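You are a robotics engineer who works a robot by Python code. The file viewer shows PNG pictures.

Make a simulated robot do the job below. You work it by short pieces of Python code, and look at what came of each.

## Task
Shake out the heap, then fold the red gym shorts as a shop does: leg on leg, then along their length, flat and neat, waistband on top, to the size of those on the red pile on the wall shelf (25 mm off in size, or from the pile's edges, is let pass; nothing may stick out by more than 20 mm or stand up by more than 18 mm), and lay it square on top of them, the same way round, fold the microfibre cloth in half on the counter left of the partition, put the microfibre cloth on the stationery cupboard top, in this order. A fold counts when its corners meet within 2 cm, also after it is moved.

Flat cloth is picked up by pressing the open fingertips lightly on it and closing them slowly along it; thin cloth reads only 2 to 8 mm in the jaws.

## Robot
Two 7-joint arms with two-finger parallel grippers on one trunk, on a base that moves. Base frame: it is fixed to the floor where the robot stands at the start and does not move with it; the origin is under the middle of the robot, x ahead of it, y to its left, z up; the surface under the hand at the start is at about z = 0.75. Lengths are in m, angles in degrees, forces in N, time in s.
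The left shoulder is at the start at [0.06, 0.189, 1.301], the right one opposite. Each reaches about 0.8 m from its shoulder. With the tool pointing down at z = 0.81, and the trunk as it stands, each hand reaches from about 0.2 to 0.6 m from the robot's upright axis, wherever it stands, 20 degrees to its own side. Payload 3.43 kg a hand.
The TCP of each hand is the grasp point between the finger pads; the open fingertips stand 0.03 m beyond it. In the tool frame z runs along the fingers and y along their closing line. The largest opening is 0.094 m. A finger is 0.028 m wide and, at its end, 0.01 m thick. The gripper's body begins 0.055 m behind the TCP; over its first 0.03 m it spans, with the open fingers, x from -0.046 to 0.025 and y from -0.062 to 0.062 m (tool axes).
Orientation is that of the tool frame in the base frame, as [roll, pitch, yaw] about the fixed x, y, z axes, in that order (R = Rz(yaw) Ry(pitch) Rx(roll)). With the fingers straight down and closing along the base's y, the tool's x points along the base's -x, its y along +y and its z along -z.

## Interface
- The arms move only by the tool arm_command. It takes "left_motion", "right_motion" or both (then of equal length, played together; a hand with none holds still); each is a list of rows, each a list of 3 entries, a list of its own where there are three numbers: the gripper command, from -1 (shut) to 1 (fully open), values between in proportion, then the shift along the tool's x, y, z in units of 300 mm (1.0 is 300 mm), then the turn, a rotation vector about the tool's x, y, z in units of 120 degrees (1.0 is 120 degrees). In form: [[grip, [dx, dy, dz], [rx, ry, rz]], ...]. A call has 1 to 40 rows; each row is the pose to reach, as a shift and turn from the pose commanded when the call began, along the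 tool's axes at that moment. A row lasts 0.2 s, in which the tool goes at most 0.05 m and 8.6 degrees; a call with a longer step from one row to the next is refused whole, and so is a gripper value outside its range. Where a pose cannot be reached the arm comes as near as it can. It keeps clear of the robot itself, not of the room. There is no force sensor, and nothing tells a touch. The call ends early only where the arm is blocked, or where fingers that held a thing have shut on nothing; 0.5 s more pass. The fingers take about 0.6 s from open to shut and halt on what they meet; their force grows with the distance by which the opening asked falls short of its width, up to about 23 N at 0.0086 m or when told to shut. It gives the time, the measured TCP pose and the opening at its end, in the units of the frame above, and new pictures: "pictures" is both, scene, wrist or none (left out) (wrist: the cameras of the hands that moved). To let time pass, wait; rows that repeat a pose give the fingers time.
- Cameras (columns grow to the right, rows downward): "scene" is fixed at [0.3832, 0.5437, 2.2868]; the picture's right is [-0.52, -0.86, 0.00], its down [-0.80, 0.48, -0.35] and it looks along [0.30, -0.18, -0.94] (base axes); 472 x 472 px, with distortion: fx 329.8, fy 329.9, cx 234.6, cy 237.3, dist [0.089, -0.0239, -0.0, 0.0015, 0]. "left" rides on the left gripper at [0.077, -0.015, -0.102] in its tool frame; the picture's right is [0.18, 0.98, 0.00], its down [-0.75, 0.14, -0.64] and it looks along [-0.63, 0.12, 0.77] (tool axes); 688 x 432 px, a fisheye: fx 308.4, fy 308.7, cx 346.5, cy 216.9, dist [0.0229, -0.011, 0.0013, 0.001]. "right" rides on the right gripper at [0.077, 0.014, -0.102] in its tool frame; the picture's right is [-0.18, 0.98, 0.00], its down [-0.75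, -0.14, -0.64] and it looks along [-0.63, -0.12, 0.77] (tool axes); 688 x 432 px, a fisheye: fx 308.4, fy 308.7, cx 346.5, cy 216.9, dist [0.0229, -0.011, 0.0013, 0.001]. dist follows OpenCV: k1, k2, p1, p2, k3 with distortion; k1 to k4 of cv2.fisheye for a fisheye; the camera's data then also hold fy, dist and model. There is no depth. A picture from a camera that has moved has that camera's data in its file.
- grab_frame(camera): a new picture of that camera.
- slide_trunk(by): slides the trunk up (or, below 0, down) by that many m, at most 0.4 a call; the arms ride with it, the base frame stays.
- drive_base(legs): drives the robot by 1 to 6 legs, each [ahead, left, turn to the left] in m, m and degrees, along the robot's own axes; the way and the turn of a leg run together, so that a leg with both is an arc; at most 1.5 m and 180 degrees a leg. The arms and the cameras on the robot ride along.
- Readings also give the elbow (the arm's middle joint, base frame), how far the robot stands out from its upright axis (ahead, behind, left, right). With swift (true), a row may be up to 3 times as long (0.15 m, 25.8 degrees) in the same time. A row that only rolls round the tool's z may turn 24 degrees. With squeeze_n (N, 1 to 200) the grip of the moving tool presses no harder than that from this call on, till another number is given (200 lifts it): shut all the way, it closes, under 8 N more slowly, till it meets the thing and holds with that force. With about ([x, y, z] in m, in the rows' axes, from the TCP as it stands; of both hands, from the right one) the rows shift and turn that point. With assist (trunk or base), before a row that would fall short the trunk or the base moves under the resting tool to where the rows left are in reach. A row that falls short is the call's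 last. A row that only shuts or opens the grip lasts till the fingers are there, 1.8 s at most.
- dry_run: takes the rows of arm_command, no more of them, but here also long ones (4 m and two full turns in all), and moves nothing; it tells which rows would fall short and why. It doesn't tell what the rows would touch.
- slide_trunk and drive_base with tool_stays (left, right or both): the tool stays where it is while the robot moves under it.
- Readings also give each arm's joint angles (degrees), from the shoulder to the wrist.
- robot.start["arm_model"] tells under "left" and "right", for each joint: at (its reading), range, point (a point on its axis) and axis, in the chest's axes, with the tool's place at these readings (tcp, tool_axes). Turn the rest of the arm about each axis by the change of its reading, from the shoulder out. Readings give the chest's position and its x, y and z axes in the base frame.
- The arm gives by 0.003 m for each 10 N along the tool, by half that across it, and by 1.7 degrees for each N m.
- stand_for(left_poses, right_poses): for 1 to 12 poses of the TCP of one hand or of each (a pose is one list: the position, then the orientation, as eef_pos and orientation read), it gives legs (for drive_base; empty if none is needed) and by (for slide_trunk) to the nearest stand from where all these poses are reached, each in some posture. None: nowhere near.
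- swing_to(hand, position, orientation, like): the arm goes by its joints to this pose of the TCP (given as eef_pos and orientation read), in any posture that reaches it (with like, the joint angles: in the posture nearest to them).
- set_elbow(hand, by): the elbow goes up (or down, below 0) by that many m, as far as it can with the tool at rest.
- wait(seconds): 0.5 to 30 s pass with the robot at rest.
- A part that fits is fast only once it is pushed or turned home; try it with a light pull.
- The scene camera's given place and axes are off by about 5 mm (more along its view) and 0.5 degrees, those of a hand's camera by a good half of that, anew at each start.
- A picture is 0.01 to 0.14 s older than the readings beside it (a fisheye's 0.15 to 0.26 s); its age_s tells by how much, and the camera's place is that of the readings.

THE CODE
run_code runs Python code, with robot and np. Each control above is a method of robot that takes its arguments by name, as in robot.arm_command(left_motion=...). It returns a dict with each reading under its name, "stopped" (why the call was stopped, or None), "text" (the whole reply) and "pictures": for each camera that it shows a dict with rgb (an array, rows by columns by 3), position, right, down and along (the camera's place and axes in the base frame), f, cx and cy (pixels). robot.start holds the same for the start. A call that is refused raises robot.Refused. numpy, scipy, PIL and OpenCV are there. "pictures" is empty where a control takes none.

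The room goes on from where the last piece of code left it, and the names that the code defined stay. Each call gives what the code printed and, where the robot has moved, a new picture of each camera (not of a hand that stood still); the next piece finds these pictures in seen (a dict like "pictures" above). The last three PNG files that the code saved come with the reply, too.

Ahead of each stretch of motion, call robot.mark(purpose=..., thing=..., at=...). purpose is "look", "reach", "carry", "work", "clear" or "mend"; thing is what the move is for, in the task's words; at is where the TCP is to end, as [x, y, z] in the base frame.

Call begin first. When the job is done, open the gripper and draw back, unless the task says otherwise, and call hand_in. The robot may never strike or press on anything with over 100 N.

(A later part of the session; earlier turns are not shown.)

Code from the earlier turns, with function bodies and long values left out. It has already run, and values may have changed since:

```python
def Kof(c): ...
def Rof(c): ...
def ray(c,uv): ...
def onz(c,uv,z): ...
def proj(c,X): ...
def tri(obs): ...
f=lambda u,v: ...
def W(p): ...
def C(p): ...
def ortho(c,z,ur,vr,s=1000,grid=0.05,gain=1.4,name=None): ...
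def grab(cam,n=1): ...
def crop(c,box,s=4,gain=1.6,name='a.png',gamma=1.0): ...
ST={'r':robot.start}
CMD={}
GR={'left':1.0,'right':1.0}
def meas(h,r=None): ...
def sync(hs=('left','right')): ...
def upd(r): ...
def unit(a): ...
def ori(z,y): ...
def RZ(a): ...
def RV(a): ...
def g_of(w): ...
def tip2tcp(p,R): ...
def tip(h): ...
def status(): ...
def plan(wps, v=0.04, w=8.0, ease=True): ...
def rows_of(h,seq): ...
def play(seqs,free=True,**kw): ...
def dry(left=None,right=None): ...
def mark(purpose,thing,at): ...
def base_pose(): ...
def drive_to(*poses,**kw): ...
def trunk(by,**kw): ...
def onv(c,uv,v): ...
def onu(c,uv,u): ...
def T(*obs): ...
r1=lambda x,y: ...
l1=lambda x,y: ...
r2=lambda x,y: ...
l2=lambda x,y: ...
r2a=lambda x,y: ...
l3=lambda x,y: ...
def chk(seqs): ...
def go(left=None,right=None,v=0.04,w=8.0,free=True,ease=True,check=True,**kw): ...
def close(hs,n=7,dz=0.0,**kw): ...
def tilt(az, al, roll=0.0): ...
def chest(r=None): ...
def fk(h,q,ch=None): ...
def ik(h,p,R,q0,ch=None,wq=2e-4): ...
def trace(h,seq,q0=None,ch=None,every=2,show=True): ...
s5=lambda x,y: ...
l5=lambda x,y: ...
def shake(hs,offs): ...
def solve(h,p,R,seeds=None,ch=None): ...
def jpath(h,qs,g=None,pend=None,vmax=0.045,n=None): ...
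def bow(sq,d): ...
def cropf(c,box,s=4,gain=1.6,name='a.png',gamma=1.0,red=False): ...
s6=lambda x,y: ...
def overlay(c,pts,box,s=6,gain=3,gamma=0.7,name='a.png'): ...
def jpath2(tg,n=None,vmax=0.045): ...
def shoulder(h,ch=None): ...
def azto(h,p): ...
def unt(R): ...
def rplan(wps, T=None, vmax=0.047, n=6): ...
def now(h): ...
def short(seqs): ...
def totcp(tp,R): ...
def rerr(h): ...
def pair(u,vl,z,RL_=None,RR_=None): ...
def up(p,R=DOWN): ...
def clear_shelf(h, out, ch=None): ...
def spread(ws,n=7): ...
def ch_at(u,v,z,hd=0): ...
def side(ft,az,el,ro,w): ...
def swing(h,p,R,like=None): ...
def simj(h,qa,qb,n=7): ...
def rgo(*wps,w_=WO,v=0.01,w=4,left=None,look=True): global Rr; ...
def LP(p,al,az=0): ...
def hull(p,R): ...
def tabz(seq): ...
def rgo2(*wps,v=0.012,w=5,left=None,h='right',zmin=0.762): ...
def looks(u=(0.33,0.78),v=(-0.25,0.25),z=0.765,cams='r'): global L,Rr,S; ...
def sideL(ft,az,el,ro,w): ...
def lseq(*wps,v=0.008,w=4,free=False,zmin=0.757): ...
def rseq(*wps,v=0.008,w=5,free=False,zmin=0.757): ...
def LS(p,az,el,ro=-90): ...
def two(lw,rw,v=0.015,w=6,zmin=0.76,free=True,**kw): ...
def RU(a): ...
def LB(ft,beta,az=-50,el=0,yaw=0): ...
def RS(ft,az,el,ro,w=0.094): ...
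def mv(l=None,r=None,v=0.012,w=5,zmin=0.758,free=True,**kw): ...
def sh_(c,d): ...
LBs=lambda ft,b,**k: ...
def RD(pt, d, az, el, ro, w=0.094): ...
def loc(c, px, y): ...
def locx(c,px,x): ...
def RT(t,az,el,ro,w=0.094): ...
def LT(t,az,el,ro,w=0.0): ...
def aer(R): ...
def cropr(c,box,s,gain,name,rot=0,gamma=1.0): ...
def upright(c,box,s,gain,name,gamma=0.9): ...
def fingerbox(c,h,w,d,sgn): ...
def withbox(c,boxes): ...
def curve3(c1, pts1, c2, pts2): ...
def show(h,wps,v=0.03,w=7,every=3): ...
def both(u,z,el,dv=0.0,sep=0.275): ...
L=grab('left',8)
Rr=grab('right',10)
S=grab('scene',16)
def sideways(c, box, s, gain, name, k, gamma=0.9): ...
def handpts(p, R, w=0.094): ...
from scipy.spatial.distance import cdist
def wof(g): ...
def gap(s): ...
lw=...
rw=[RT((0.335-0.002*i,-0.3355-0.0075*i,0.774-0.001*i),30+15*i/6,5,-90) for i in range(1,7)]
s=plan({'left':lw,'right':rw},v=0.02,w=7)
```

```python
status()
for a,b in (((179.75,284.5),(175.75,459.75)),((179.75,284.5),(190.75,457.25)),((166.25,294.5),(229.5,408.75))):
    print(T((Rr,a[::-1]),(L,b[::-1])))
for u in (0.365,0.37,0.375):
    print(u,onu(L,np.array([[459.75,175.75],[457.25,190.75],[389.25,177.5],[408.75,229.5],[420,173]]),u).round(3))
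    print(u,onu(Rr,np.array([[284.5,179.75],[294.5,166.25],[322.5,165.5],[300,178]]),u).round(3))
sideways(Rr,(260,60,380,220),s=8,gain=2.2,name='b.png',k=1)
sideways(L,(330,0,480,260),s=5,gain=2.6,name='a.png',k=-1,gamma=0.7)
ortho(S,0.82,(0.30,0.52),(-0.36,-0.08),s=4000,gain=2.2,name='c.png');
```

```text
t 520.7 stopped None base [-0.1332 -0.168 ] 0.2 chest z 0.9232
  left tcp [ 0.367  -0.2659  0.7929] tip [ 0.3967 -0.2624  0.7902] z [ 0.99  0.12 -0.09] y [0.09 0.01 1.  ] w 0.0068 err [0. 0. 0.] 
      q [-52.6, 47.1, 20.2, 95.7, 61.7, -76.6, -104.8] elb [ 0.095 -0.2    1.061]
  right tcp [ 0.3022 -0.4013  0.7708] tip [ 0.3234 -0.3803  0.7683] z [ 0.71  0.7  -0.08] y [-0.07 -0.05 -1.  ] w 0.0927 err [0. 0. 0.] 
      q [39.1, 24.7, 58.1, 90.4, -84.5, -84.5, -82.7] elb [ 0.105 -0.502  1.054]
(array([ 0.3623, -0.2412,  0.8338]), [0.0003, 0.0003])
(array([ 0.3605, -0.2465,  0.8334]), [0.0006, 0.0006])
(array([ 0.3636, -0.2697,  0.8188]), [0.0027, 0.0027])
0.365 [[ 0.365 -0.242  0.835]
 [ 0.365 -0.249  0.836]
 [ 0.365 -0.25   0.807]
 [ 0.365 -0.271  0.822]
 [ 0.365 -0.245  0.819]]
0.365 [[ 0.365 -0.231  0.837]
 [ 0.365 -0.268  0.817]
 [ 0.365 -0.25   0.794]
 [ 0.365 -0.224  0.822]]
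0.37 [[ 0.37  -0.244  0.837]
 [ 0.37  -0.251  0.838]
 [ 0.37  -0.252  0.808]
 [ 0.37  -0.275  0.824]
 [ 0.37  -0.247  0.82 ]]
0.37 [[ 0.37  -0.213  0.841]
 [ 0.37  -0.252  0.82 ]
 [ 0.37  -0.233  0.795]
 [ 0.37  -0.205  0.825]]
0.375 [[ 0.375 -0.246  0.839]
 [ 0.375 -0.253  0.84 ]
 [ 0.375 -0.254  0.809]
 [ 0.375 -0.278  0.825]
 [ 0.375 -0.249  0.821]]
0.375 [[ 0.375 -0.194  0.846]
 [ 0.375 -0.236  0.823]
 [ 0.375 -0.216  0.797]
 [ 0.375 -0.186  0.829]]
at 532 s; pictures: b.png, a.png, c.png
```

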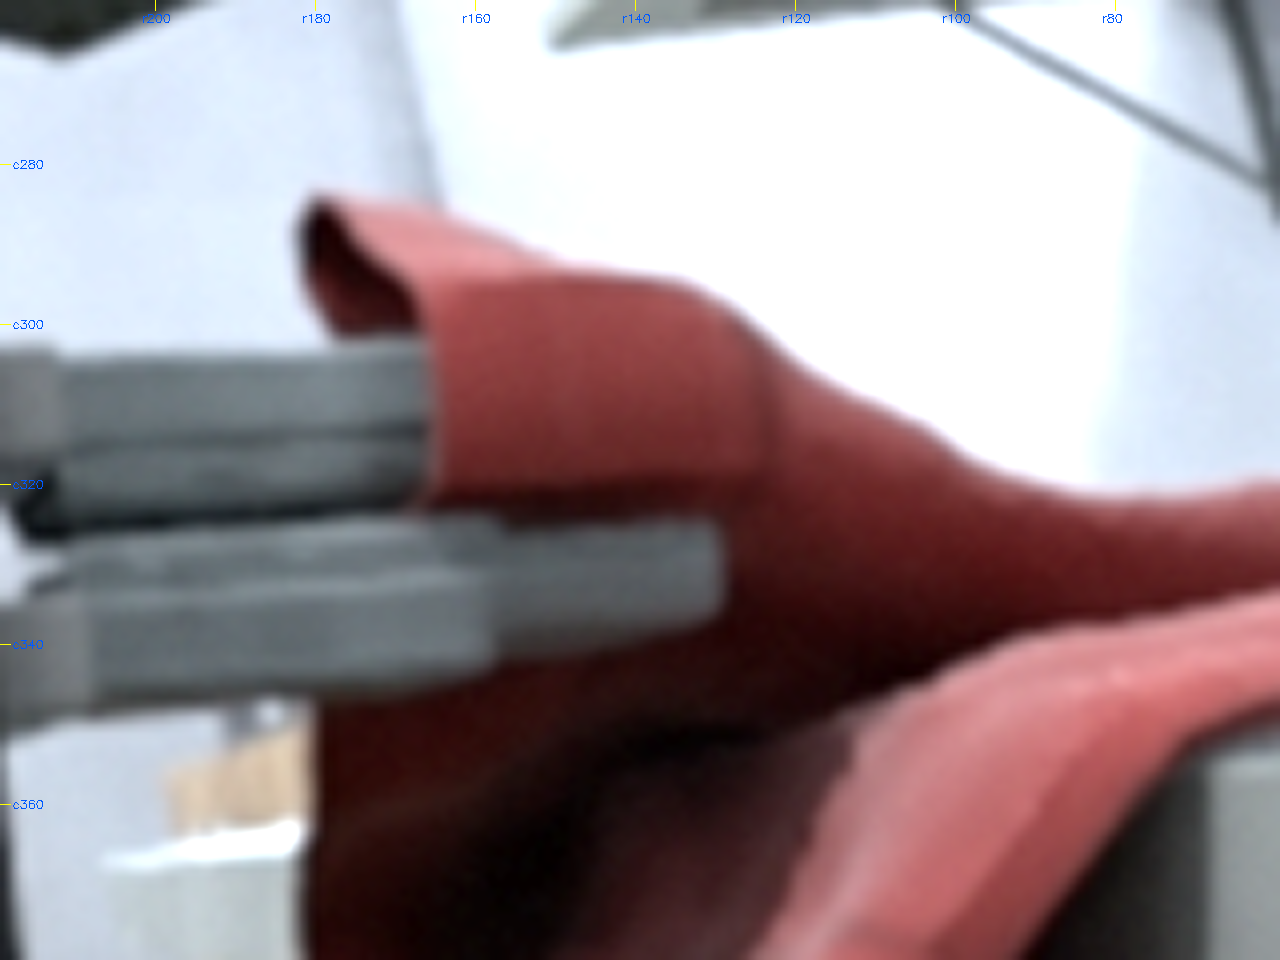

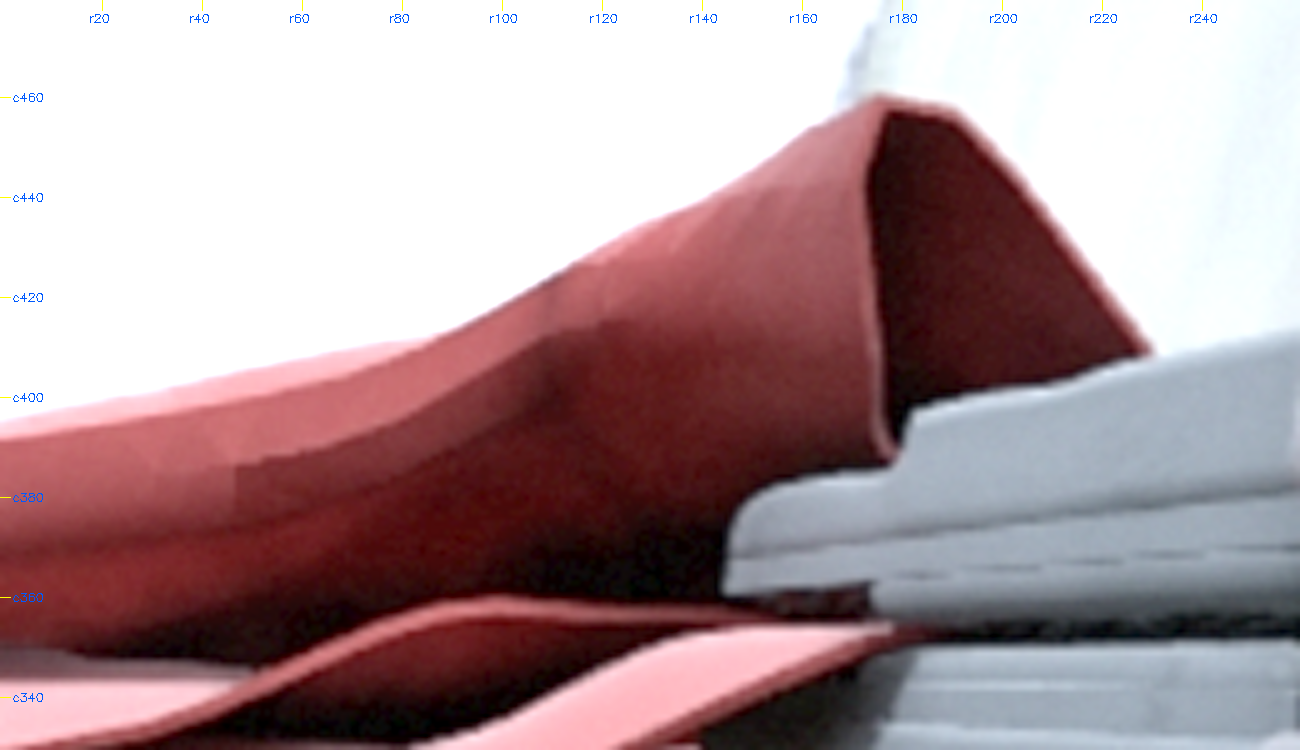

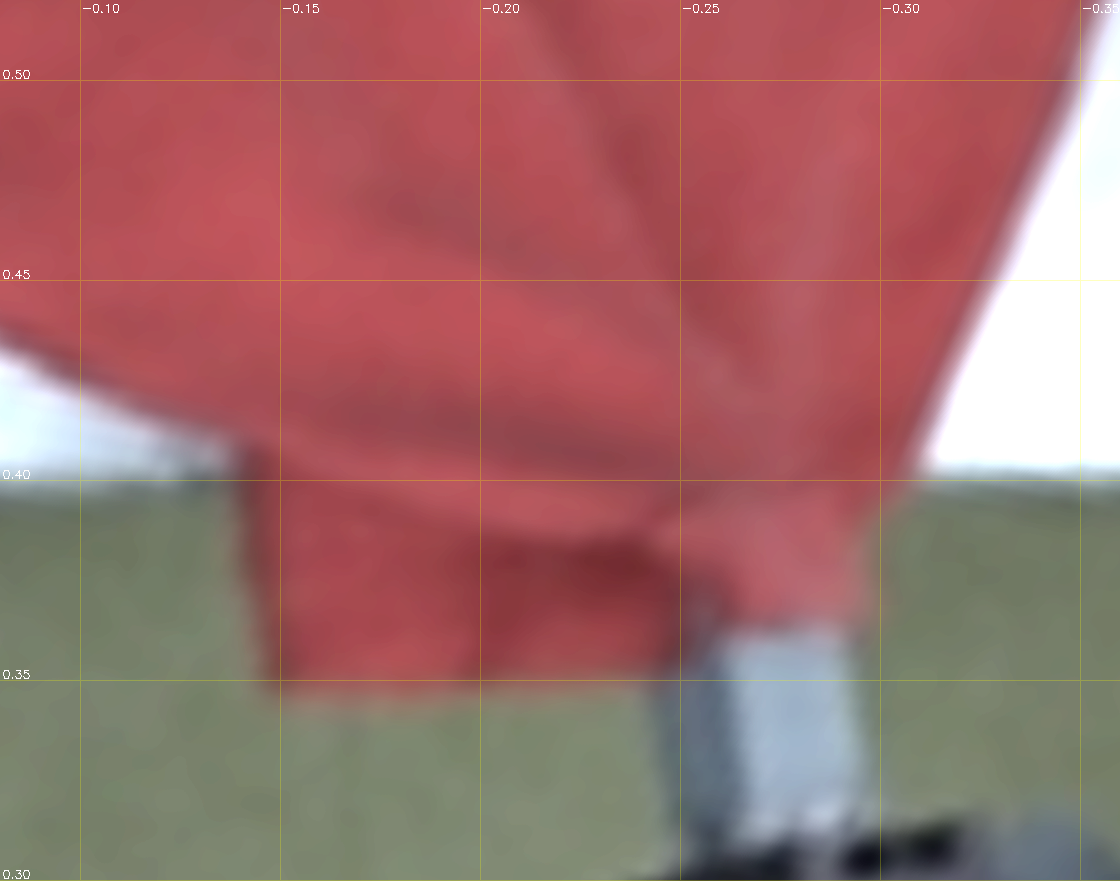

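```python
status()
off=np.array([0.006,0.010,0])
# front outline of the seam in the scene picture (ortho at z=.82), as rays; meet them with the left camera's rays on that edge
Sp=C(S['position'])
outl=np.array([[0.383,-0.24],[0.386,-0.22],[0.39,-0.20],[0.399,-0.17],[0.411,-0.14],[0.42,-0.11],[0.435,-0.08]])
def outline_u(v,z):
    P=np.c_[outl,np.full(len(outl),0.82)]; Q=Sp+(P-Sp)*((z-Sp[2])/(0.82-Sp[2])); Q=Q+off
    return np.interp(v,Q[:,1],Q[:,0])
for nm,px in (('edge',[(440,150),(410,110),(393,80),(385,48),(378,0)]),('top',[(440,140),(425,115),(412,85),(403,40),(394,0)])):
    for q_ in px:
        u=0.39
        for k in range(8):
            X=onu(L,np.array([q_],float),u)[0]; u=outline_u(X[1],X[2])+(0.008 if nm=='top' else 0)
        print(nm,q_,X.round(3))
print('cam',C(L['position']).round(3))
# upper half's band edges seen by the left camera
print(onu(L,np.array([[358,100],[345,55],[325,0],[352,140],[300,75],[272,0]],float),0.362).round(3))
# silhouettes in the right camera
for v in (-0.27,-0.24,-0.2,-0.16): print(v,onv(Rr,np.array([[298,126],[310,112],[320,90],[321,70],[319,50]],float),v).round(3).tolist())
```

```text
t 520.7 stopped None base [-0.1332 -0.168 ] 0.2 chest z 0.9232
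  left tcp [ 0.367  -0.2659  0.7929] tip [ 0.3967 -0.2624  0.7902] z [ 0.99  0.12 -0.09] y [0.09 0.01 1.  ] w 0.0068 err [0. 0. 0.] 
      q [-52.6, 47.1, 20.2, 95.7, 61.7, -76.6, -104.8] elb [ 0.095 -0.2    1.061]
  right tcp [ 0.3022 -0.4013  0.7708] tip [ 0.3234 -0.3803  0.7683] z [ 0.71  0.7  -0.08] y [-0.07 -0.05 -1.  ] w 0.0927 err [0. 0. 0.] 
      q [39.1, 24.7, 58.1, 90.4, -84.5, -84.5, -82.7] elb [ 0.105 -0.502  1.054]
edge (440, 150) [ 0.388 -0.24   0.831]
edge (410, 110) [ 0.391 -0.227  0.813]
edge (393, 80) [ 0.395 -0.216  0.803]
edge (385, 48) [ 0.4   -0.203  0.796]
edge (378, 0) [ 0.409 -0.181  0.789]
top (440, 140) [ 0.395 -0.238  0.831]
top (425, 115) [ 0.397 -0.228  0.821]
top (412, 85) [ 0.401 -0.217  0.812]
top (403, 40) [ 0.407 -0.197  0.804]
top (394, 0) [ 0.415 -0.178  0.796]
cam [ 0.255 -0.202  0.788]
[[ 0.362 -0.222  0.789]
 [ 0.362 -0.208  0.782]
 [ 0.362 -0.19   0.772]
 [ 0.362 -0.237  0.79 ]
 [ 0.362 -0.217  0.768]
 [ 0.362 -0.192  0.754]]
-0.27 [[0.401, -0.27, 0.807], [0.413, -0.27, 0.794], [0.433, -0.27, 0.781], [0.455, -0.27, 0.776], [0.48, -0.27, 0.774]]
-0.24 [[0.415, -0.24, 0.812], [0.428, -0.24, 0.797], [0.45, -0.24, 0.783], [0.475, -0.24, 0.778], [0.503, -0.24, 0.775]]
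-0.2 [[0.433, -0.2, 0.819], [0.447, -0.2, 0.802], [0.474, -0.2, 0.785], [0.502, -0.2, 0.78], [0.533, -0.2, 0.777]]
-0.16 [[0.452, -0.16, 0.825], [0.467, -0.16, 0.807], [0.497, -0.16, 0.788], [0.528, -0.16, 0.781], [0.564, -0.16, 0.778]]
at 532 s; pictures: none, as the robot has not moved
```

```python
ortho(S,0.765,(0.38,0.62),(-0.22,0.06),s=4000,gain=2.0,name='c.png')
pk=np.array([0.462,-0.085,0.752])
rw=[RT((0.345,-0.37,0.86),40,25,-80,0.08),RT((0.40,-0.27,0.91),30,52,-58,0.065),RT((0.445,-0.13,0.86),22,68,-44,0.055),RT(pk+[-0.008,-0.003,0.035],20,70,-41,0.05),RT(pk,20,70,-41,0.05)]
s=plan({'right':rw},v=0.03,w=7); print(len(s['right']),short(s),tabz(s['right'])); print(gap(s))
tr=trace('right',s['right'],every=2)
def armgap(qL,qR,ch=None):
    A=fk('left',np.array(qL,float),ch)[0]; B=fk('right',np.array(qR,float),ch)[0]
    f=lambda P: np.vstack([np.linspace(P[a],P[b],12) for a,b in ((2,3),(3,5),(5,7))])
    return round(float(cdist(f(A),f(B)).min()),3)
qL=ST['r']['left_joint angles']; print([armgap(qL,t[0]) for t in tr])
```

```text
19 ['row 12, 13, 14, 15, 16, 17, 18, 19 (row 12: joint 5 at its end (1 is at the shoulder); short by 0.024 m and 4.0 degrees; no clear posture reaches the '] 0.83
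[0.049 0.048 0.051 0.048 0.037 0.021 0.017 0.031 0.045 0.055 0.066 0.081
 0.084 0.079 0.077 0.075 0.075 0.069 0.063]
0 [ 39.  21.  57.  93. -84. -82. -80.] err 0.000 0.0 elb [ 0.1  -0.5   1.07] wr [ 0.16 -0.54  0.81]
2 [ 34.   5.  47. 106. -83. -67. -60.] err 0.000 0.0 elb [ 0.06 -0.45  1.15] wr [ 0.17 -0.52  0.91]
4 [ 26.  -2.  37. 111. -87. -51. -36.] err 0.000 0.0 elb [ 0.03 -0.41  1.19] wr [ 0.19 -0.49  0.99]
6 [ 13.  -2.  24. 113. -97. -34.  -3.] err 0.000 0.0 elb [ 0.01 -0.38  1.22] wr [ 0.22 -0.43  1.05]
8 [  -0.    8.    8.  110. -131.  -25.   50.] err 0.000 0.0 elb [ 0.03 -0.36  1.22] wr [ 0.27 -0.36  1.09]
10 [ -11.   17.    2.  102. -161.  -28.   96.] err 0.000 0.0 elb [ 0.06 -0.33  1.21] wr [ 0.3  -0.29  1.1 ]
12 [ -17.   34.  -12.   99. -162.  -32.  110.] err 0.005 6.6 elb [ 0.1  -0.31  1.19] wr [ 0.34 -0.24  1.08]
14 [ -20.   43.  -12.   90. -162.  -36.  121.] err 0.008 10.8 elb [ 0.13 -0.28  1.16] wr [ 0.37 -0.19  1.05]
16 [ -23.   51.  -12.   86. -162.  -32.  127.] err 0.008 11.4 elb [ 0.16 -0.26  1.13] wr [ 0.38 -0.16  1.  ]
18 [ -24.   56.  -12.   85. -162.  -28.  127.] err 0.008 10.7 elb [ 0.17 -0.25  1.1 ] wr [ 0.38 -0.16  0.96]
[0.129, 0.127, 0.131, 0.137, 0.14, 0.141, 0.141, 0.141, 0.141, 0.14, 0.141, 0.145, 0.14, 0.124, 0.11, 0.096, 0.084, 0.075, 0.072]
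at 532 s; pictures: scene, c.png
```

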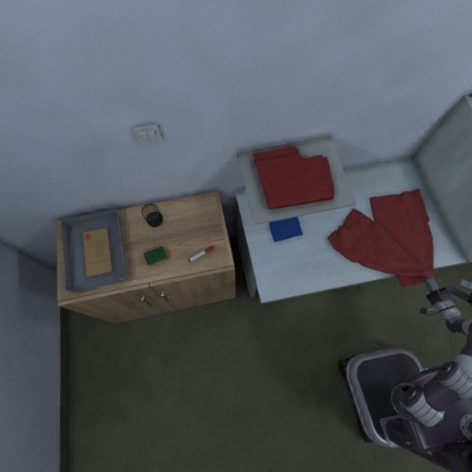

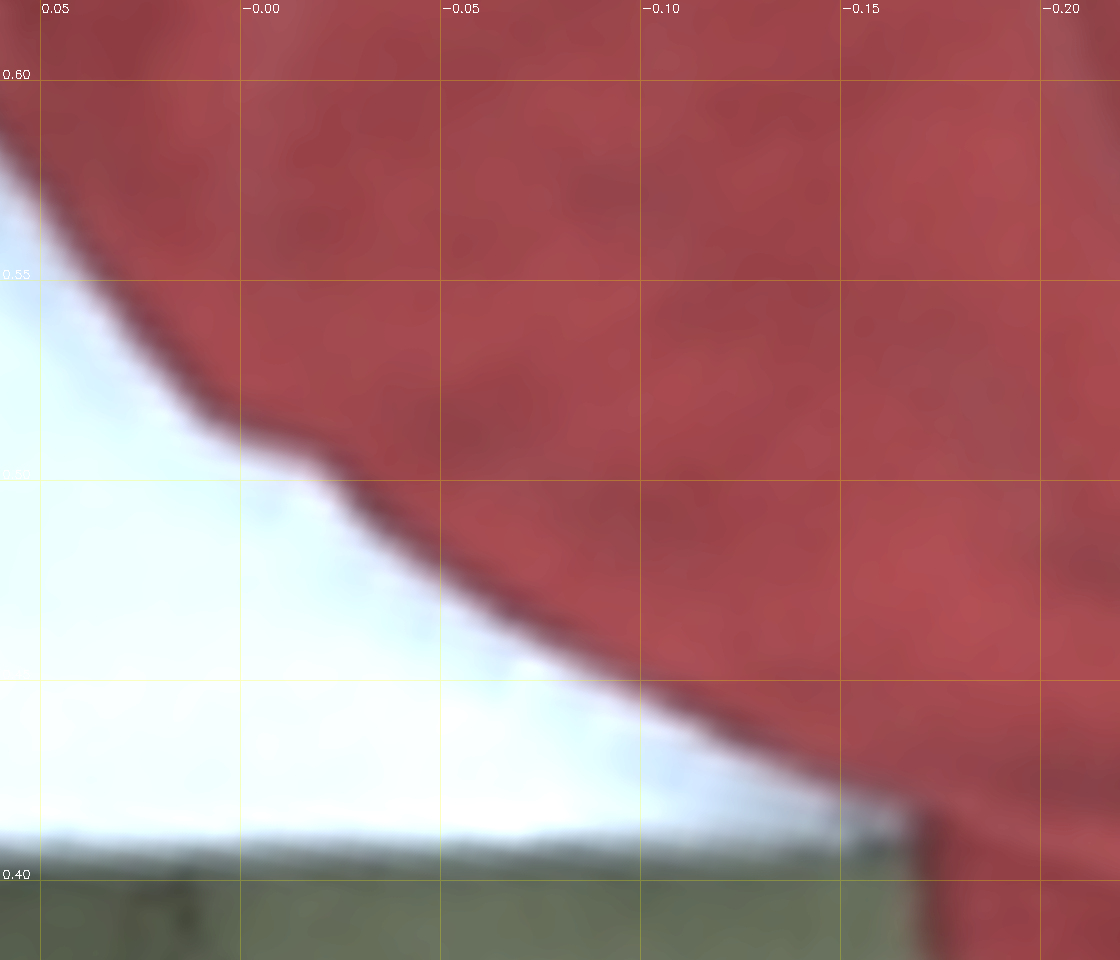

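```python
for pk,az,el in (((0.456,-0.095,0.752),62,62),((0.456,-0.095,0.752),62,55),((0.456,-0.095,0.752),75,58),((0.448,-0.11,0.752),65,60)):
    pk=np.array(pk); ro=-180+(az-62)*0.9
    b=-tilt(az,90-el,ro)[:,2]
    rw=[RT((0.35,-0.385,0.85),48,22,-100,0.08),RT((0.42,-0.32,0.895),55,42,-135,0.065),RT((0.45,-0.19,0.875),az,el-4,ro+10,0.055),RT(pk+0.05*b,az,el,ro,0.05),RT(pk,az,el,ro,0.05)]
    s=plan({'right':rw},v=0.03,w=7); print(pk,az,el,len(s['right']),short(s),tabz(s['right']),gap(s).min())
    tr=trace('right',s['right'],every=6); print([armgap(qL,t[0]) for t in tr][::2])
```

```text
[ 0.456 -0.095  0.752] 62 62 21 ['row 19, 20, 21 (row 19: the arm would meet the other arm; short by 0.012 m and 1.0 degrees; no clear posture reaches the last pose from here; it does '] 0.805 0.046
0 [ 39.  22.  57.  92. -85. -82. -81.] err 0.000 0.0 elb [ 0.1  -0.5   1.07] wr [ 0.16 -0.55  0.81]
6 [  24.    8.   37.   87. -109.  -60.  -63.] err 0.000 0.0 elb [ 0.07 -0.42  1.17] wr [ 0.27 -0.52  1.01]
12 [   2.   18.   27.   71. -136.  -53.  -62.] err 0.000 0.0 elb [ 0.12 -0.37  1.16] wr [ 0.37 -0.37  1.07]
18 [ -18.   33.   27.   62. -151.  -42.  -63.] err 0.000 0.0 elb [ 0.16 -0.28  1.11] wr [ 0.39 -0.21  1.  ]
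20 [ -19.   40.   26.   58. -150.  -39.  -63.] err 0.000 0.0 elb [ 0.17 -0.27  1.08] wr [ 0.4  -0.19  0.96]
[0.131, 0.143, 0.156, 0.156, 0.149, 0.139, 0.134, 0.142, 0.132, 0.105, 0.09]
[ 0.456 -0.095  0.752] 62 55 21 ['row 20, 21 (row 20: the arm would meet the other arm; short by 0.015 m and 0.0 degrees; the last pose is in reach with the trunk moved by -0.1 m; with'] 0.795 0.046
0 [ 39.  22.  57.  92. -85. -82. -81.] err 0.000 0.0 elb [ 0.1  -0.5   1.07] wr [ 0.16 -0.55  0.81]
6 [  25.    8.   37.   88. -109.  -61.  -63.] err 0.000 0.0 elb [ 0.07 -0.42  1.17] wr [ 0.27 -0.52  1.01]
12 [   3.   17.   30.   73. -129.  -51.  -69.] err 0.000 0.0 elb [ 0.11 -0.37  1.16] wr [ 0.36 -0.38  1.06]
18 [ -15.   28.   33.   65. -136.  -37.  -79.] err 0.000 0.0 elb [ 0.15 -0.3   1.11] wr [ 0.38 -0.23  0.98]
20 [ -17.   35.   32.   60. -135.  -35.  -79.] err 0.000 0.0 elb [ 0.17 -0.28  1.08] wr [ 0.39 -0.21  0.94]
[0.131, 0.142, 0.156, 0.157, 0.15, 0.139, 0.133, 0.14, 0.139, 0.115, 0.099]
[ 0.456 -0.095  0.752] 75 58 21 ['row 20, 21 (row 20: the arm would meet the other arm; short by 0.012 m and 0.0 degrees; the last pose is in reach with the trunk moved by -0.15 m; wit'] 0.794 0.046
0 [ 39.  22.  57.  92. -85. -82. -81.] err 0.000 0.0 elb [ 0.1  -0.5   1.07] wr [ 0.16 -0.55  0.81]
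6 [  25.    8.   37.   88. -109.  -61.  -63.] err 0.000 0.0 elb [ 0.07 -0.42  1.17] wr [ 0.27 -0.52  1.01]
12 [   4.   22.   26.   68. -133.  -58.  -64.] err 0.000 0.0 elb [ 0.13 -0.37  1.15] wr [ 0.38 -0.39  1.06]
18 [ -14.   37.   26.   57. -143.  -50.  -71.] err 0.000 0.0 elb [ 0.17 -0.3   1.09] wr [ 0.42 -0.24  0.99]
20 [ -16.   43.   25.   53. -142.  -47.  -71.] err 0.000 0.0 elb [ 0.19 -0.28  1.07] wr [ 0.42 -0.22  0.95]
[0.131, 0.142, 0.156, 0.156, 0.15, 0.14, 0.135, 0.142, 0.135, 0.11, 0.096]
[ 0.448 -0.11   0.752] 65 60 21 ['row 20, 21 (row 20: the arm would meet the other arm; short by 0.01 m and 0.0 degrees; the last pose is in reach with the trunk moved by -0.1 m; with '] 0.801 0.046
0 [ 39.  22.  57.  92. -85. -82. -81.] err 0.000 0.0 elb [ 0.1  -0.5   1.07] wr [ 0.16 -0.55  0.81]
6 [  25.    8.   37.   88. -109.  -61.  -63.] err 0.000 0.0 elb [ 0.07 -0.43  1.17] wr [ 0.27 -0.52  1.01]
12 [   3.   18.   28.   71. -133.  -54.  -64.] err 0.000 0.0 elb [ 0.11 -0.37  1.16] wr [ 0.37 -0.38  1.07]
18 [ -15.   30.   29.   64. -145.  -41.  -71.] err 0.000 0.0 elb [ 0.15 -0.3   1.11] wr [ 0.39 -0.23  0.99]
20 [ -17.   36.   29.   60. -144.  -39.  -71.] err 0.000 0.0 elb [ 0.17 -0.29  1.09] wr [ 0.4  -0.22  0.96]
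[0.131, 0.142, 0.156, 0.157, 0.15, 0.14, 0.134, 0.141, 0.138, 0.116, 0.101]
at 532 s; pictures: scene
```

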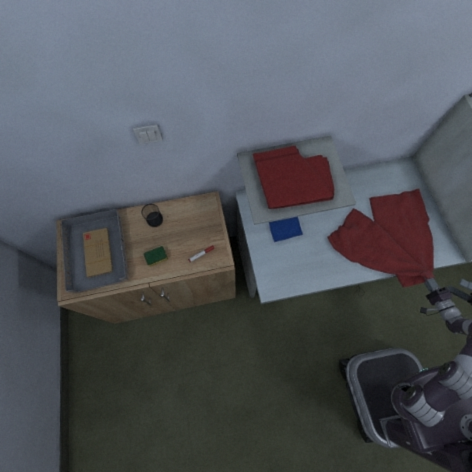

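```python
for azl,ell in ((-3,2),(-8,0)):
  for pk,az,el in (((0.454,-0.098,0.752),64,60),):
    pk=np.array(pk); ro=-180+(az-62)*0.9
    b=-tilt(az,90-el,ro)[:,2]
    rw=[RT((0.35,-0.385,0.85),48,22,-100,0.08),RT((0.42,-0.32,0.895),55,42,-135,0.065),RT((0.45,-0.19,0.875),az,el-4,ro+10,0.055),RT(pk+0.05*b,az,el,ro,0.05),RT(pk,az,el,ro,0.05)]
    lw=[LT((0.397,-0.262,0.79),7+(azl-7)*f,5+(ell-5)*f,90) for f in (0.3,0.65,1,1,1)]
    s=plan({'left':lw,'right':rw},v=0.03,w=7); print(pk,az,el,len(s['right']),short(s),tabz(s['right']),gap(s).min())
    tr=trace('right',s['right'],every=20); tl=trace('left',s['left'],every=20); print([armgap(a[0],t[0]) for a,t in zip(tl,tr)][::2])
    print(np.round(hull(*s['right'][-1][:2])[:8],3))
```

```text
[ 0.454 -0.098  0.752] 64 60 21 ['row 21 (row 21: the arm would meet the other arm; short by 0.008 m and 0.0 degrees; the last pose is in reach with the trunk moved by -0.15 m; with as'] 0.802 0.048
0 [ 39.  22.  57.  92. -85. -82. -81.] err 0.000 0.0 elb [ 0.1  -0.5   1.07] wr [ 0.16 -0.55  0.81]
20 [ -18.   38.   28.   58. -145.  -39.  -68.] err 0.000 0.0 elb [ 0.17 -0.28  1.08] wr [ 0.4  -0.2   0.96]
0 [ -52.   47.   20.   95.   61.  -77. -105.] err 0.000 0.0 elb [ 0.1  -0.2   1.06] wr [ 0.16 -0.29  0.81]
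20 [-49.  46.  24. 100.  46. -81. -98.] err 0.000 0.0 elb [ 0.11 -0.19  1.06] wr [ 0.16 -0.25  0.8 ]
[0.13, 0.146, 0.161, 0.16, 0.153, 0.142, 0.136, 0.142, 0.142, 0.121, 0.108]
[[ 0.362 -0.143  0.804]
 [ 0.355 -0.156  0.83 ]
 [ 0.472 -0.2    0.802]
 [ 0.465 -0.214  0.828]
 [ 0.391 -0.088  0.839]
 [ 0.384 -0.102  0.865]
 [ 0.501 -0.146  0.837]
 [ 0.494 -0.159  0.863]]
[ 0.454 -0.098  0.752] 64 60 21 [] 0.802 0.049
0 [ 39.  22.  57.  92. -85. -82. -81.] err 0.000 0.0 elb [ 0.1  -0.5   1.07] wr [ 0.16 -0.55  0.81]
20 [ -18.   38.   28.   58. -145.  -39.  -68.] err 0.000 0.0 elb [ 0.17 -0.28  1.08] wr [ 0.4  -0.2   0.96]
0 [ -52.   47.   20.   96.   61.  -77. -105.] err 0.000 0.0 elb [ 0.1  -0.2   1.06] wr [ 0.16 -0.29  0.81]
20 [-46.  45.  26. 101.  38. -84. -95.] err 0.000 0.0 elb [ 0.12 -0.18  1.05] wr [ 0.16 -0.23  0.79]
[0.13, 0.148, 0.163, 0.162, 0.155, 0.144, 0.137, 0.142, 0.14, 0.129, 0.114]
[[ 0.362 -0.143  0.804]
 [ 0.355 -0.156  0.83 ]
 [ 0.472 -0.2    0.802]
 [ 0.465 -0.214  0.828]
 [ 0.391 -0.088  0.839]
 [ 0.384 -0.102  0.865]
 [ 0.501 -0.146  0.837]
 [ 0.494 -0.159  0.863]]
at 532 s; pictures: scene
```

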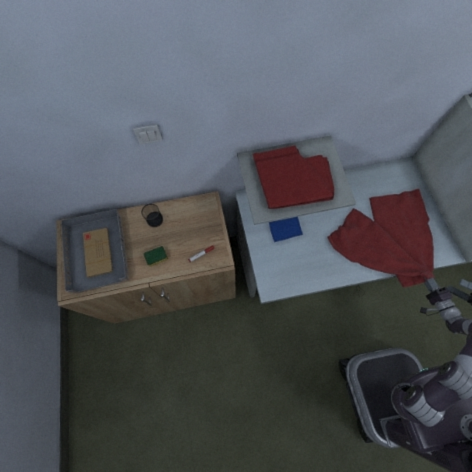

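```python
pk=np.array((0.470,-0.095,0.751)); az,el=62,59; ro=-180
b=-tilt(az,90-el,ro)[:,2]
rw=[RT((0.35,-0.385,0.85),48,22,-100,0.08),RT((0.42,-0.32,0.895),55,42,-135,0.065),RT((0.455,-0.19,0.875),az,el-4,ro+10,0.055),RT(pk+0.04*b,az,el,ro,0.048),RT(pk,az,el,ro,0.048)]
lw=[LT((0.397,-0.262,0.79),7-17*f,5-5*f,90) for f in (0.3,0.65,1,1,1)]
s=plan({'left':lw,'right':rw},v=0.03,w=7); sh=short(s); print(sh,tabz(s['right']),gap(s).min())
if not sh:
    mark('mend','red gym shorts',rw[-1][0])
    mv(lw[:4],rw[:4],v=0.03,w=7)
    looks(u=(0.28,0.85),v=(-0.5,0.15),z=0.76,cams='lr')
    ortho(Rr,0.762,(0.38,0.58),(-0.2,0.02),s=4000,gain=2.0,name='b.png')
```

```text
[] 0.8 0.049
w 0.0068 0.0486 qL [-45.5, 44.1, 26.7, 102.6, 35.7, -84.6, -93.6] qR [-16.5, 34.6, 26.5, 60.9, -145.9, -40.4, -68.6] tabz 0.834
at 537 s; pictures: scene, right, left, a.png, c.png, b.png
```

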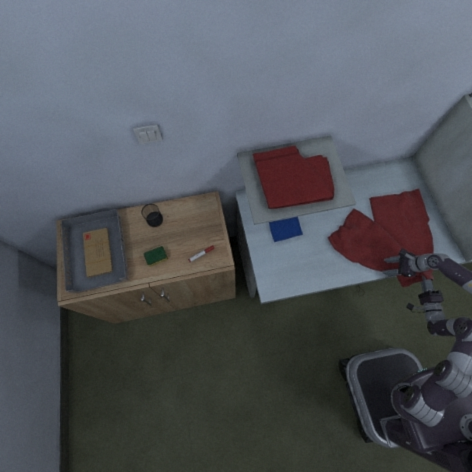

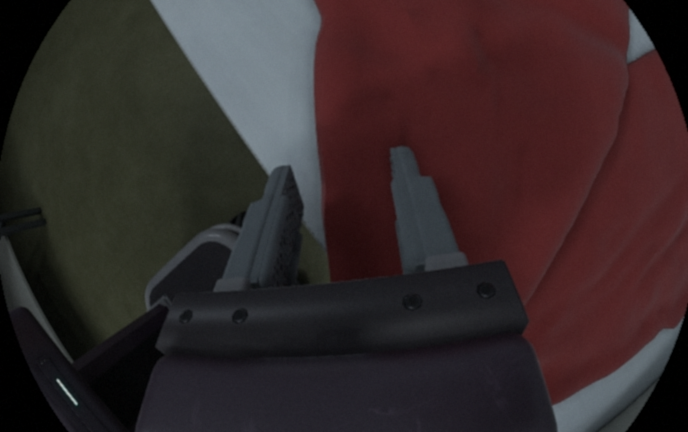

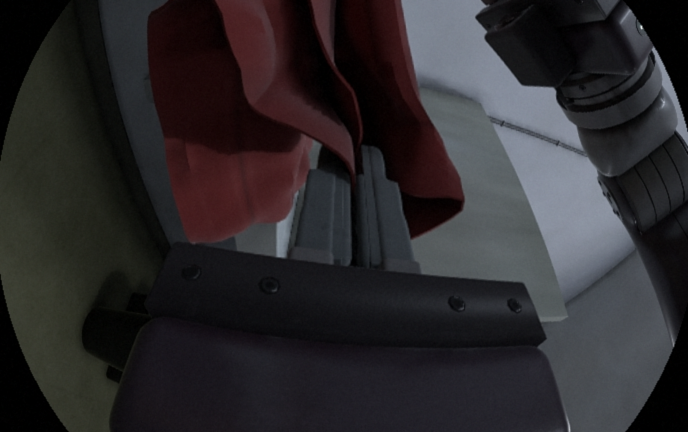

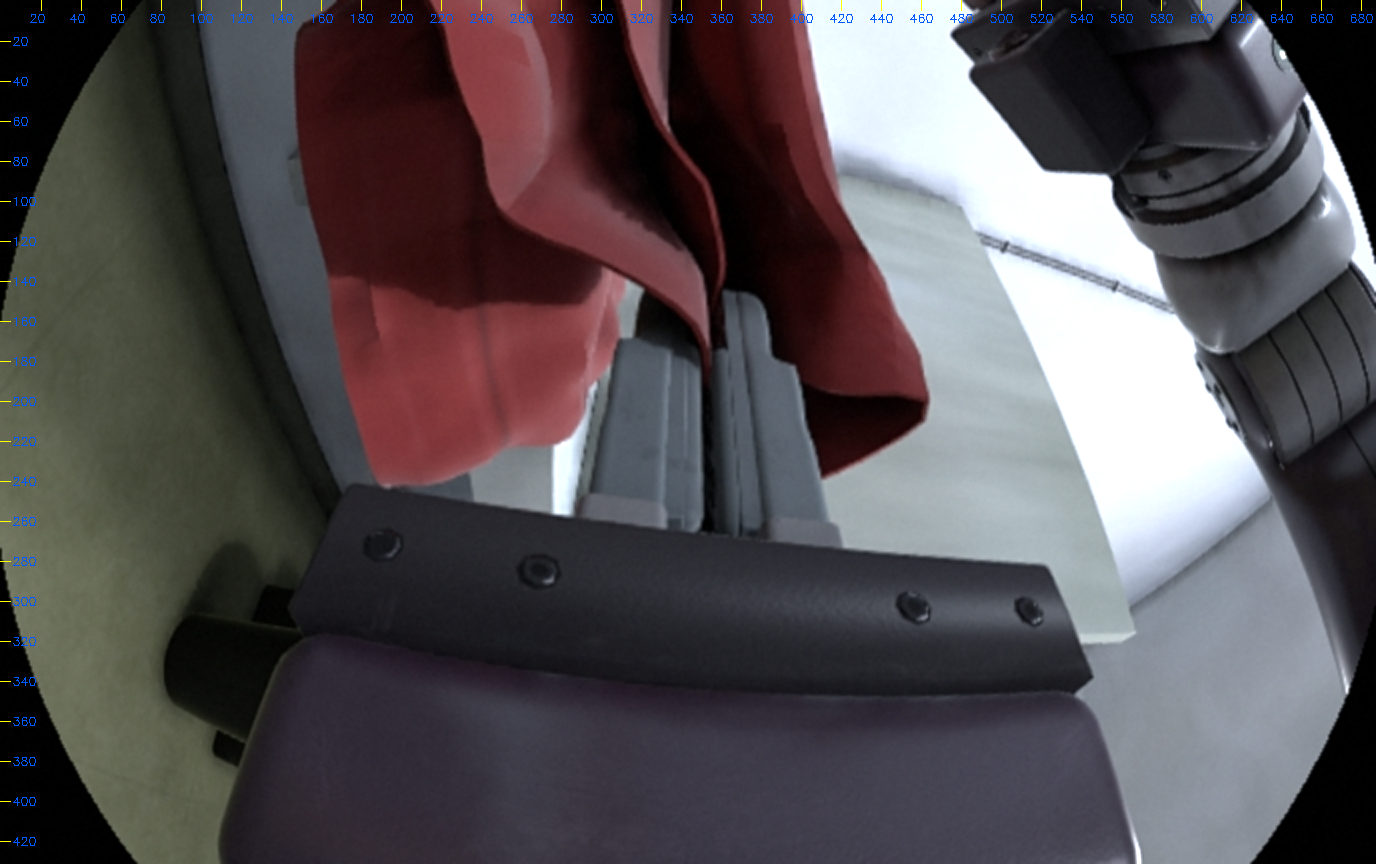

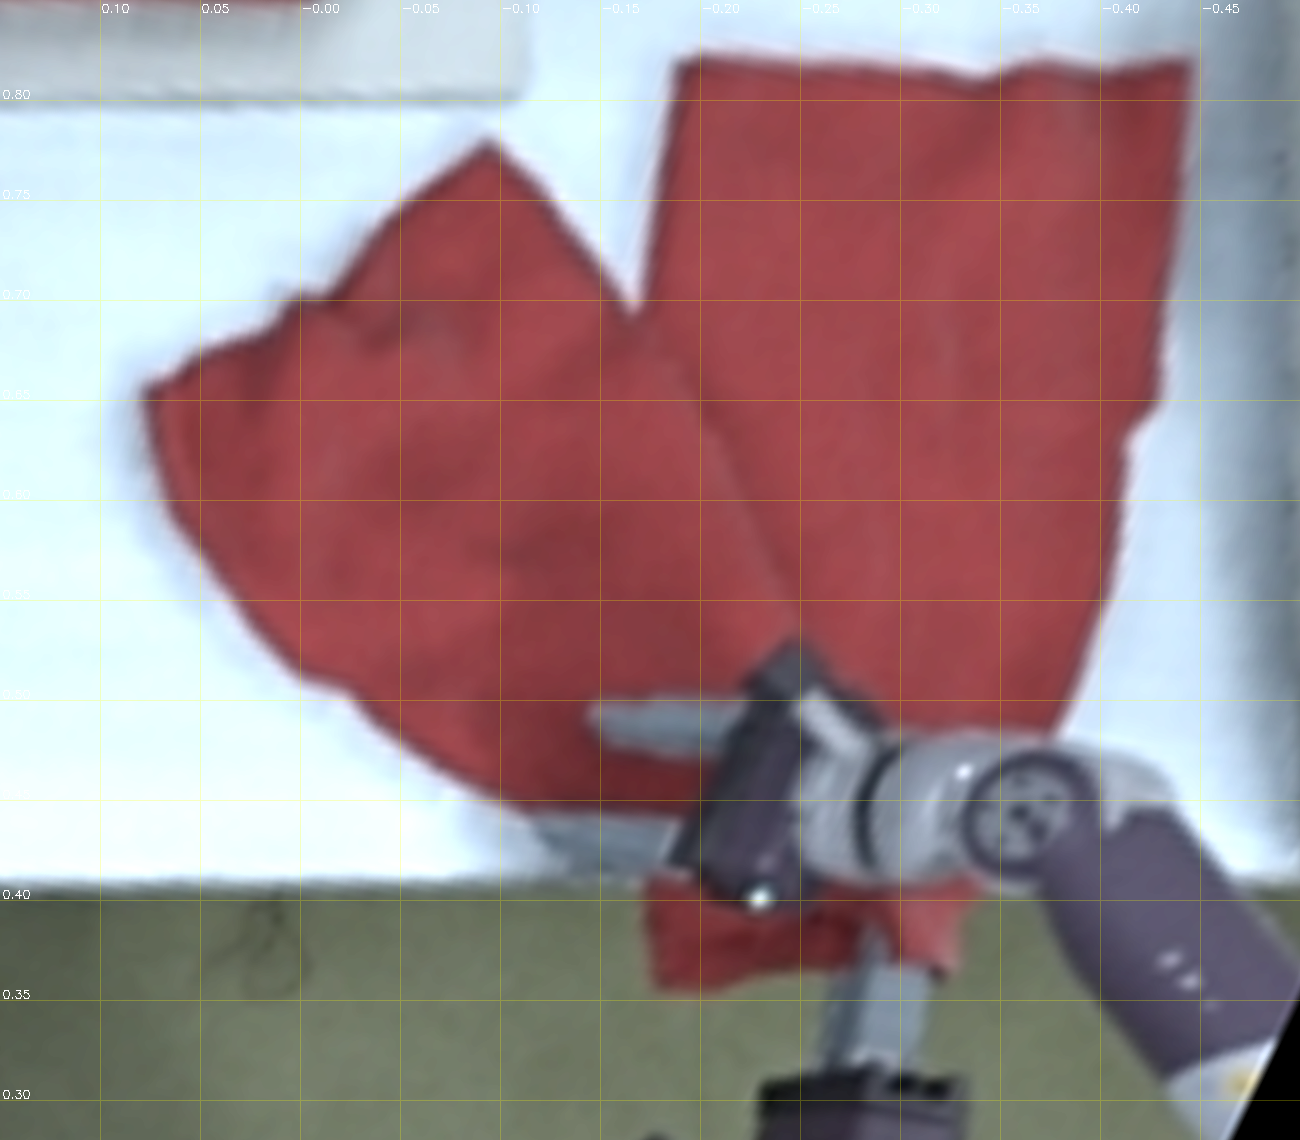

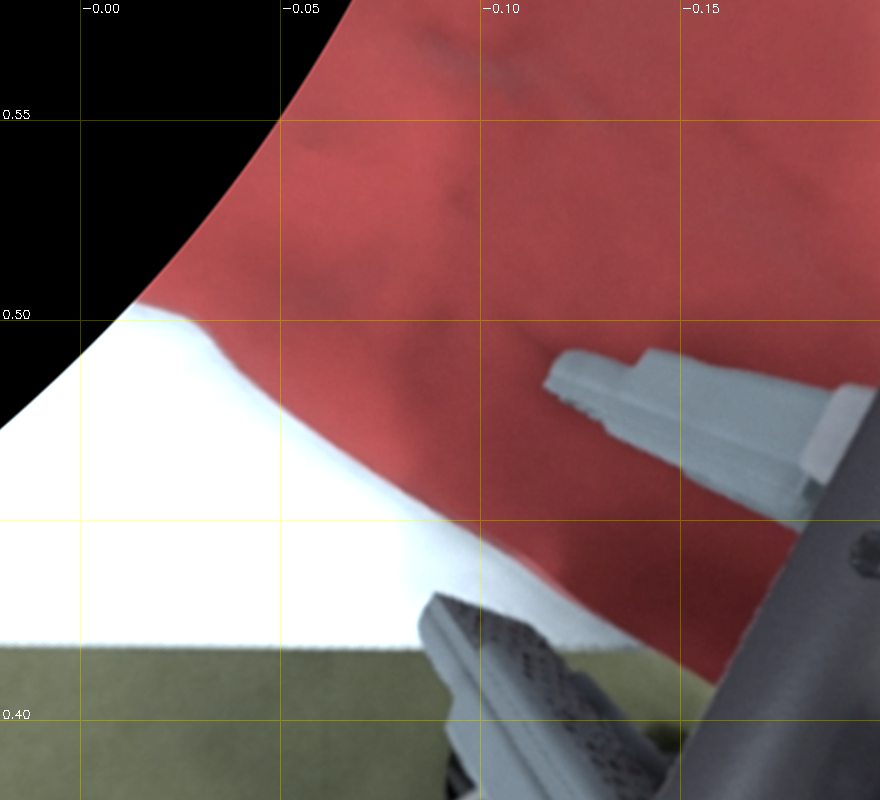

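```python
pk=np.array((0.470,-0.095,0.7565))
mark('mend','red gym shorts',RT(pk,62,59,-180)[0])
mv(r=[RT(pk,62,59,-180,0.048)],v=0.012,free=False)
r=close(['right'],n=7,dz=0.001); print(r['right_grip_width'],ST['err'])
rw=[RT((0.485,-0.13,0.83),58,57,-175,0),RT((0.51,-0.21,0.875),52,55,-163,0),RT((0.535,-0.31,0.865),42,55,-148,0),RT((0.55,-0.372,0.815),35,55,-135,0),RT((0.553,-0.38,0.782),35,55,-133,0)]
s=show('right',rw,v=0.025); print(gap(s).min(),np.vstack([handpts(p,R,0.04) for p,R,g in s['right']])[:,1].min())
H=handpts(*s['right'][-1][:2],0.04); print(H[H[:,0]>0.41][:,1].min())
print([round(float(np.linalg.norm(p+0.03*R[:,2]-[0.397,-0.268,0.79])),3) for p,R,g in s['right']])
```

```text
w 0.0068 0.0486 qL [-45.5, 44.1, 26.7, 102.6, 35.7, -84.6, -93.6] qR [-17.9, 40.7, 25.4, 56.7, -145.8, -39.1, -67.7] tabz 0.806
0.0019 {'right': array([ 0.0004, -0.0006,  0.0006])}
right rows 16 short []
0 [ -17.   40.   25.   57. -146.  -40.  -67.] err 0.000 0.0 elb [ 0.18 -0.28  1.08] wr [ 0.41 -0.2   0.97]
3 [ -13.   35.   21.   58. -147.  -45.  -58.] err 0.000 0.0 elb [ 0.16 -0.3   1.11] wr [ 0.42 -0.24  1.03]
6 [  -5.   34.   18.   58. -147.  -50.  -48.] err 0.000 0.0 elb [ 0.16 -0.34  1.13] wr [ 0.43 -0.31  1.07]
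9 [   3.   35.   17.   57. -146.  -50.  -37.] err 0.000 0.0 elb [ 0.17 -0.37  1.12] wr [ 0.43 -0.38  1.06]
12 [   9.   40.   17.   56. -145.  -47.  -25.] err 0.000 0.0 elb [ 0.18 -0.4   1.1 ] wr [ 0.44 -0.44  1.03]
15 [  11.   45.   19.   55. -142.  -42.  -23.] err 0.000 0.0 elb [ 0.19 -0.41  1.07] wr [ 0.44 -0.46  0.97]
shelf 0.337
0.072 -0.5141504422059673
-0.5141504422059673
[0.188, 0.18, 0.173, 0.167, 0.162, 0.157, 0.154, 0.15, 0.15, 0.155, 0.162, 0.171, 0.179, 0.187, 0.191, 0.192]
at 541 s; pictures: scene, right
```

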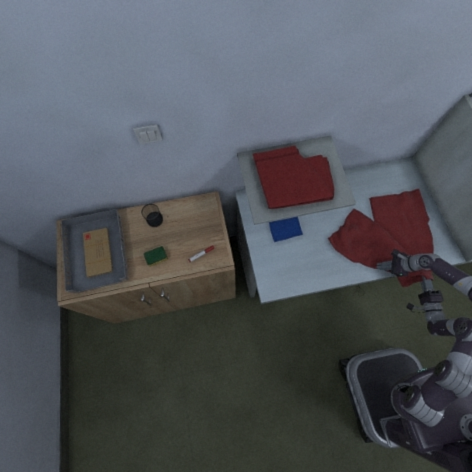

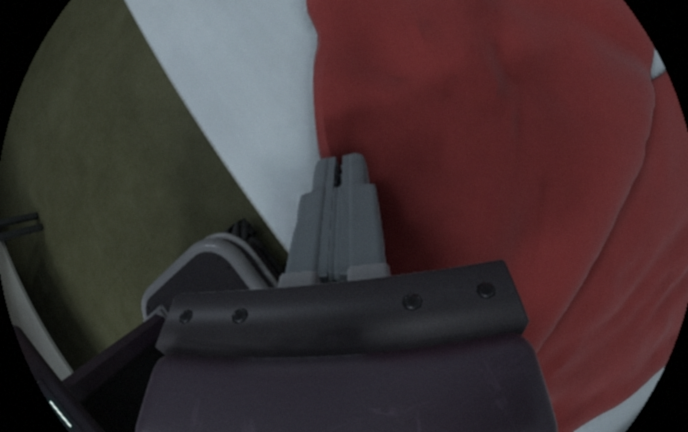

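```python
Rr=grab('right',8); cropf(Rr,(270,90,430,260),s=6,gain=3,name='b.png',gamma=0.8); status()
```

```text
t 540.8 stopped None base [-0.1332 -0.168 ] 0.2 chest z 0.9232
  left tcp [ 0.3671 -0.2563  0.7906] tip [ 0.3967 -0.2614  0.7905] z [ 0.99 -0.17 -0.  ] y [0. 0. 1.] w 0.0068 err [ 0.0001  0.     -0.0001] 
      q [-45.5, 44.1, 26.7, 102.6, 35.7, -84.6, -93.6] elb [ 0.118 -0.175  1.057]
  right tcp [ 0.4631 -0.1093  0.7838] tip [ 0.4704 -0.0957  0.7581] z [ 0.24  0.45 -0.86] y [ 0.88 -0.47  0.  ] w 0.0019 err [ 0.0004 -0.0006  0.0006] 
      q [-17.8, 40.5, 25.3, 56.7, -145.8, -39.2, -67.7] elb [ 0.177 -0.278  1.078]
at 541 s; pictures: b.png
```

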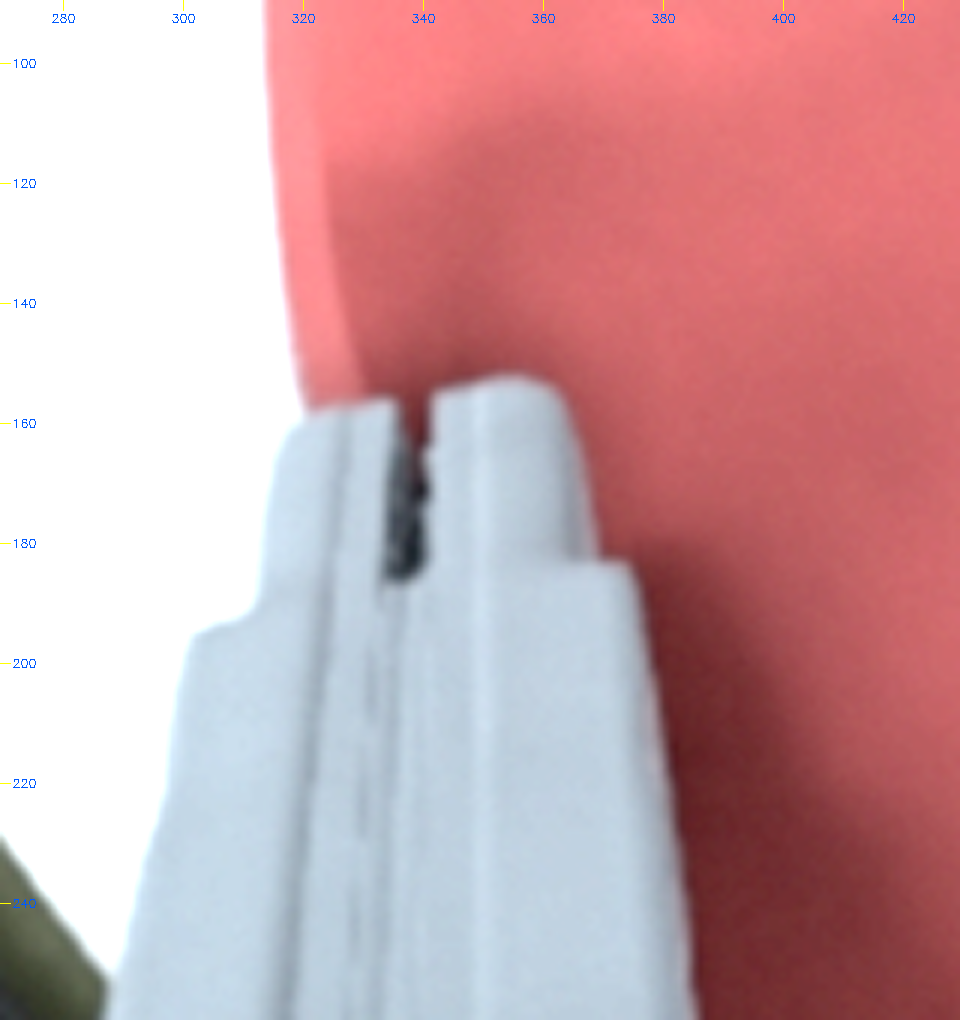

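```python
rw=[RT((0.485,-0.13,0.825),56,57,-175,0),RT((0.51,-0.21,0.87),46,54,-165,0),RT((0.535,-0.305,0.86),30,52,-158,0),RT((0.55,-0.366,0.815),19,50,-150,0),RT((0.553,-0.375,0.782),18,50,-148,0)]
s=show('right',rw,v=0.025); print(gap(s).min())
H=np.vstack([handpts(p,R,0.04) for p,R,g in s['right']]); print(H[H[:,0]>0.41][:,1].min())
mv(r=rw[:1],v=0.02,free=False)
looks(u=(0.28,0.85),v=(-0.5,0.15),z=0.76,cams='r')
```

```text
right rows 15 short []
0 [ -17.   40.   25.   57. -146.  -40.  -66.] err 0.000 0.0 elb [ 0.18 -0.28  1.08] wr [ 0.41 -0.2   0.97]
3 [ -13.   34.   22.   60. -147.  -43.  -55.] err 0.000 0.0 elb [ 0.16 -0.3   1.12] wr [ 0.41 -0.24  1.03]
6 [  -5.   30.   21.   62. -146.  -43.  -45.] err 0.000 0.0 elb [ 0.15 -0.34  1.13] wr [ 0.41 -0.31  1.06]
9 [   2.   29.   22.   64. -145.  -36.  -35.] err 0.000 0.0 elb [ 0.15 -0.36  1.13] wr [ 0.41 -0.37  1.05]
12 [   7.   32.   25.   66. -139.  -26.  -28.] err 0.000 0.0 elb [ 0.16 -0.39  1.11] wr [ 0.41 -0.42  1.  ]
14 [   8.   35.   28.   63. -134.  -23.  -31.] err 0.000 0.0 elb [ 0.17 -0.39  1.1 ] wr [ 0.41 -0.42  0.96]
shelf 0.34
0.072
-0.46873072383792286
w 0.0068 0.0019 qL [-45.5, 44.1, 26.7, 102.6, 35.7, -84.6, -93.6] qR [-14.1, 34.2, 22.3, 59.9, -147.8, -42.2, -57.1] tabz 0.816
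at 542 s; pictures: scene, right, b.png, c.png
```

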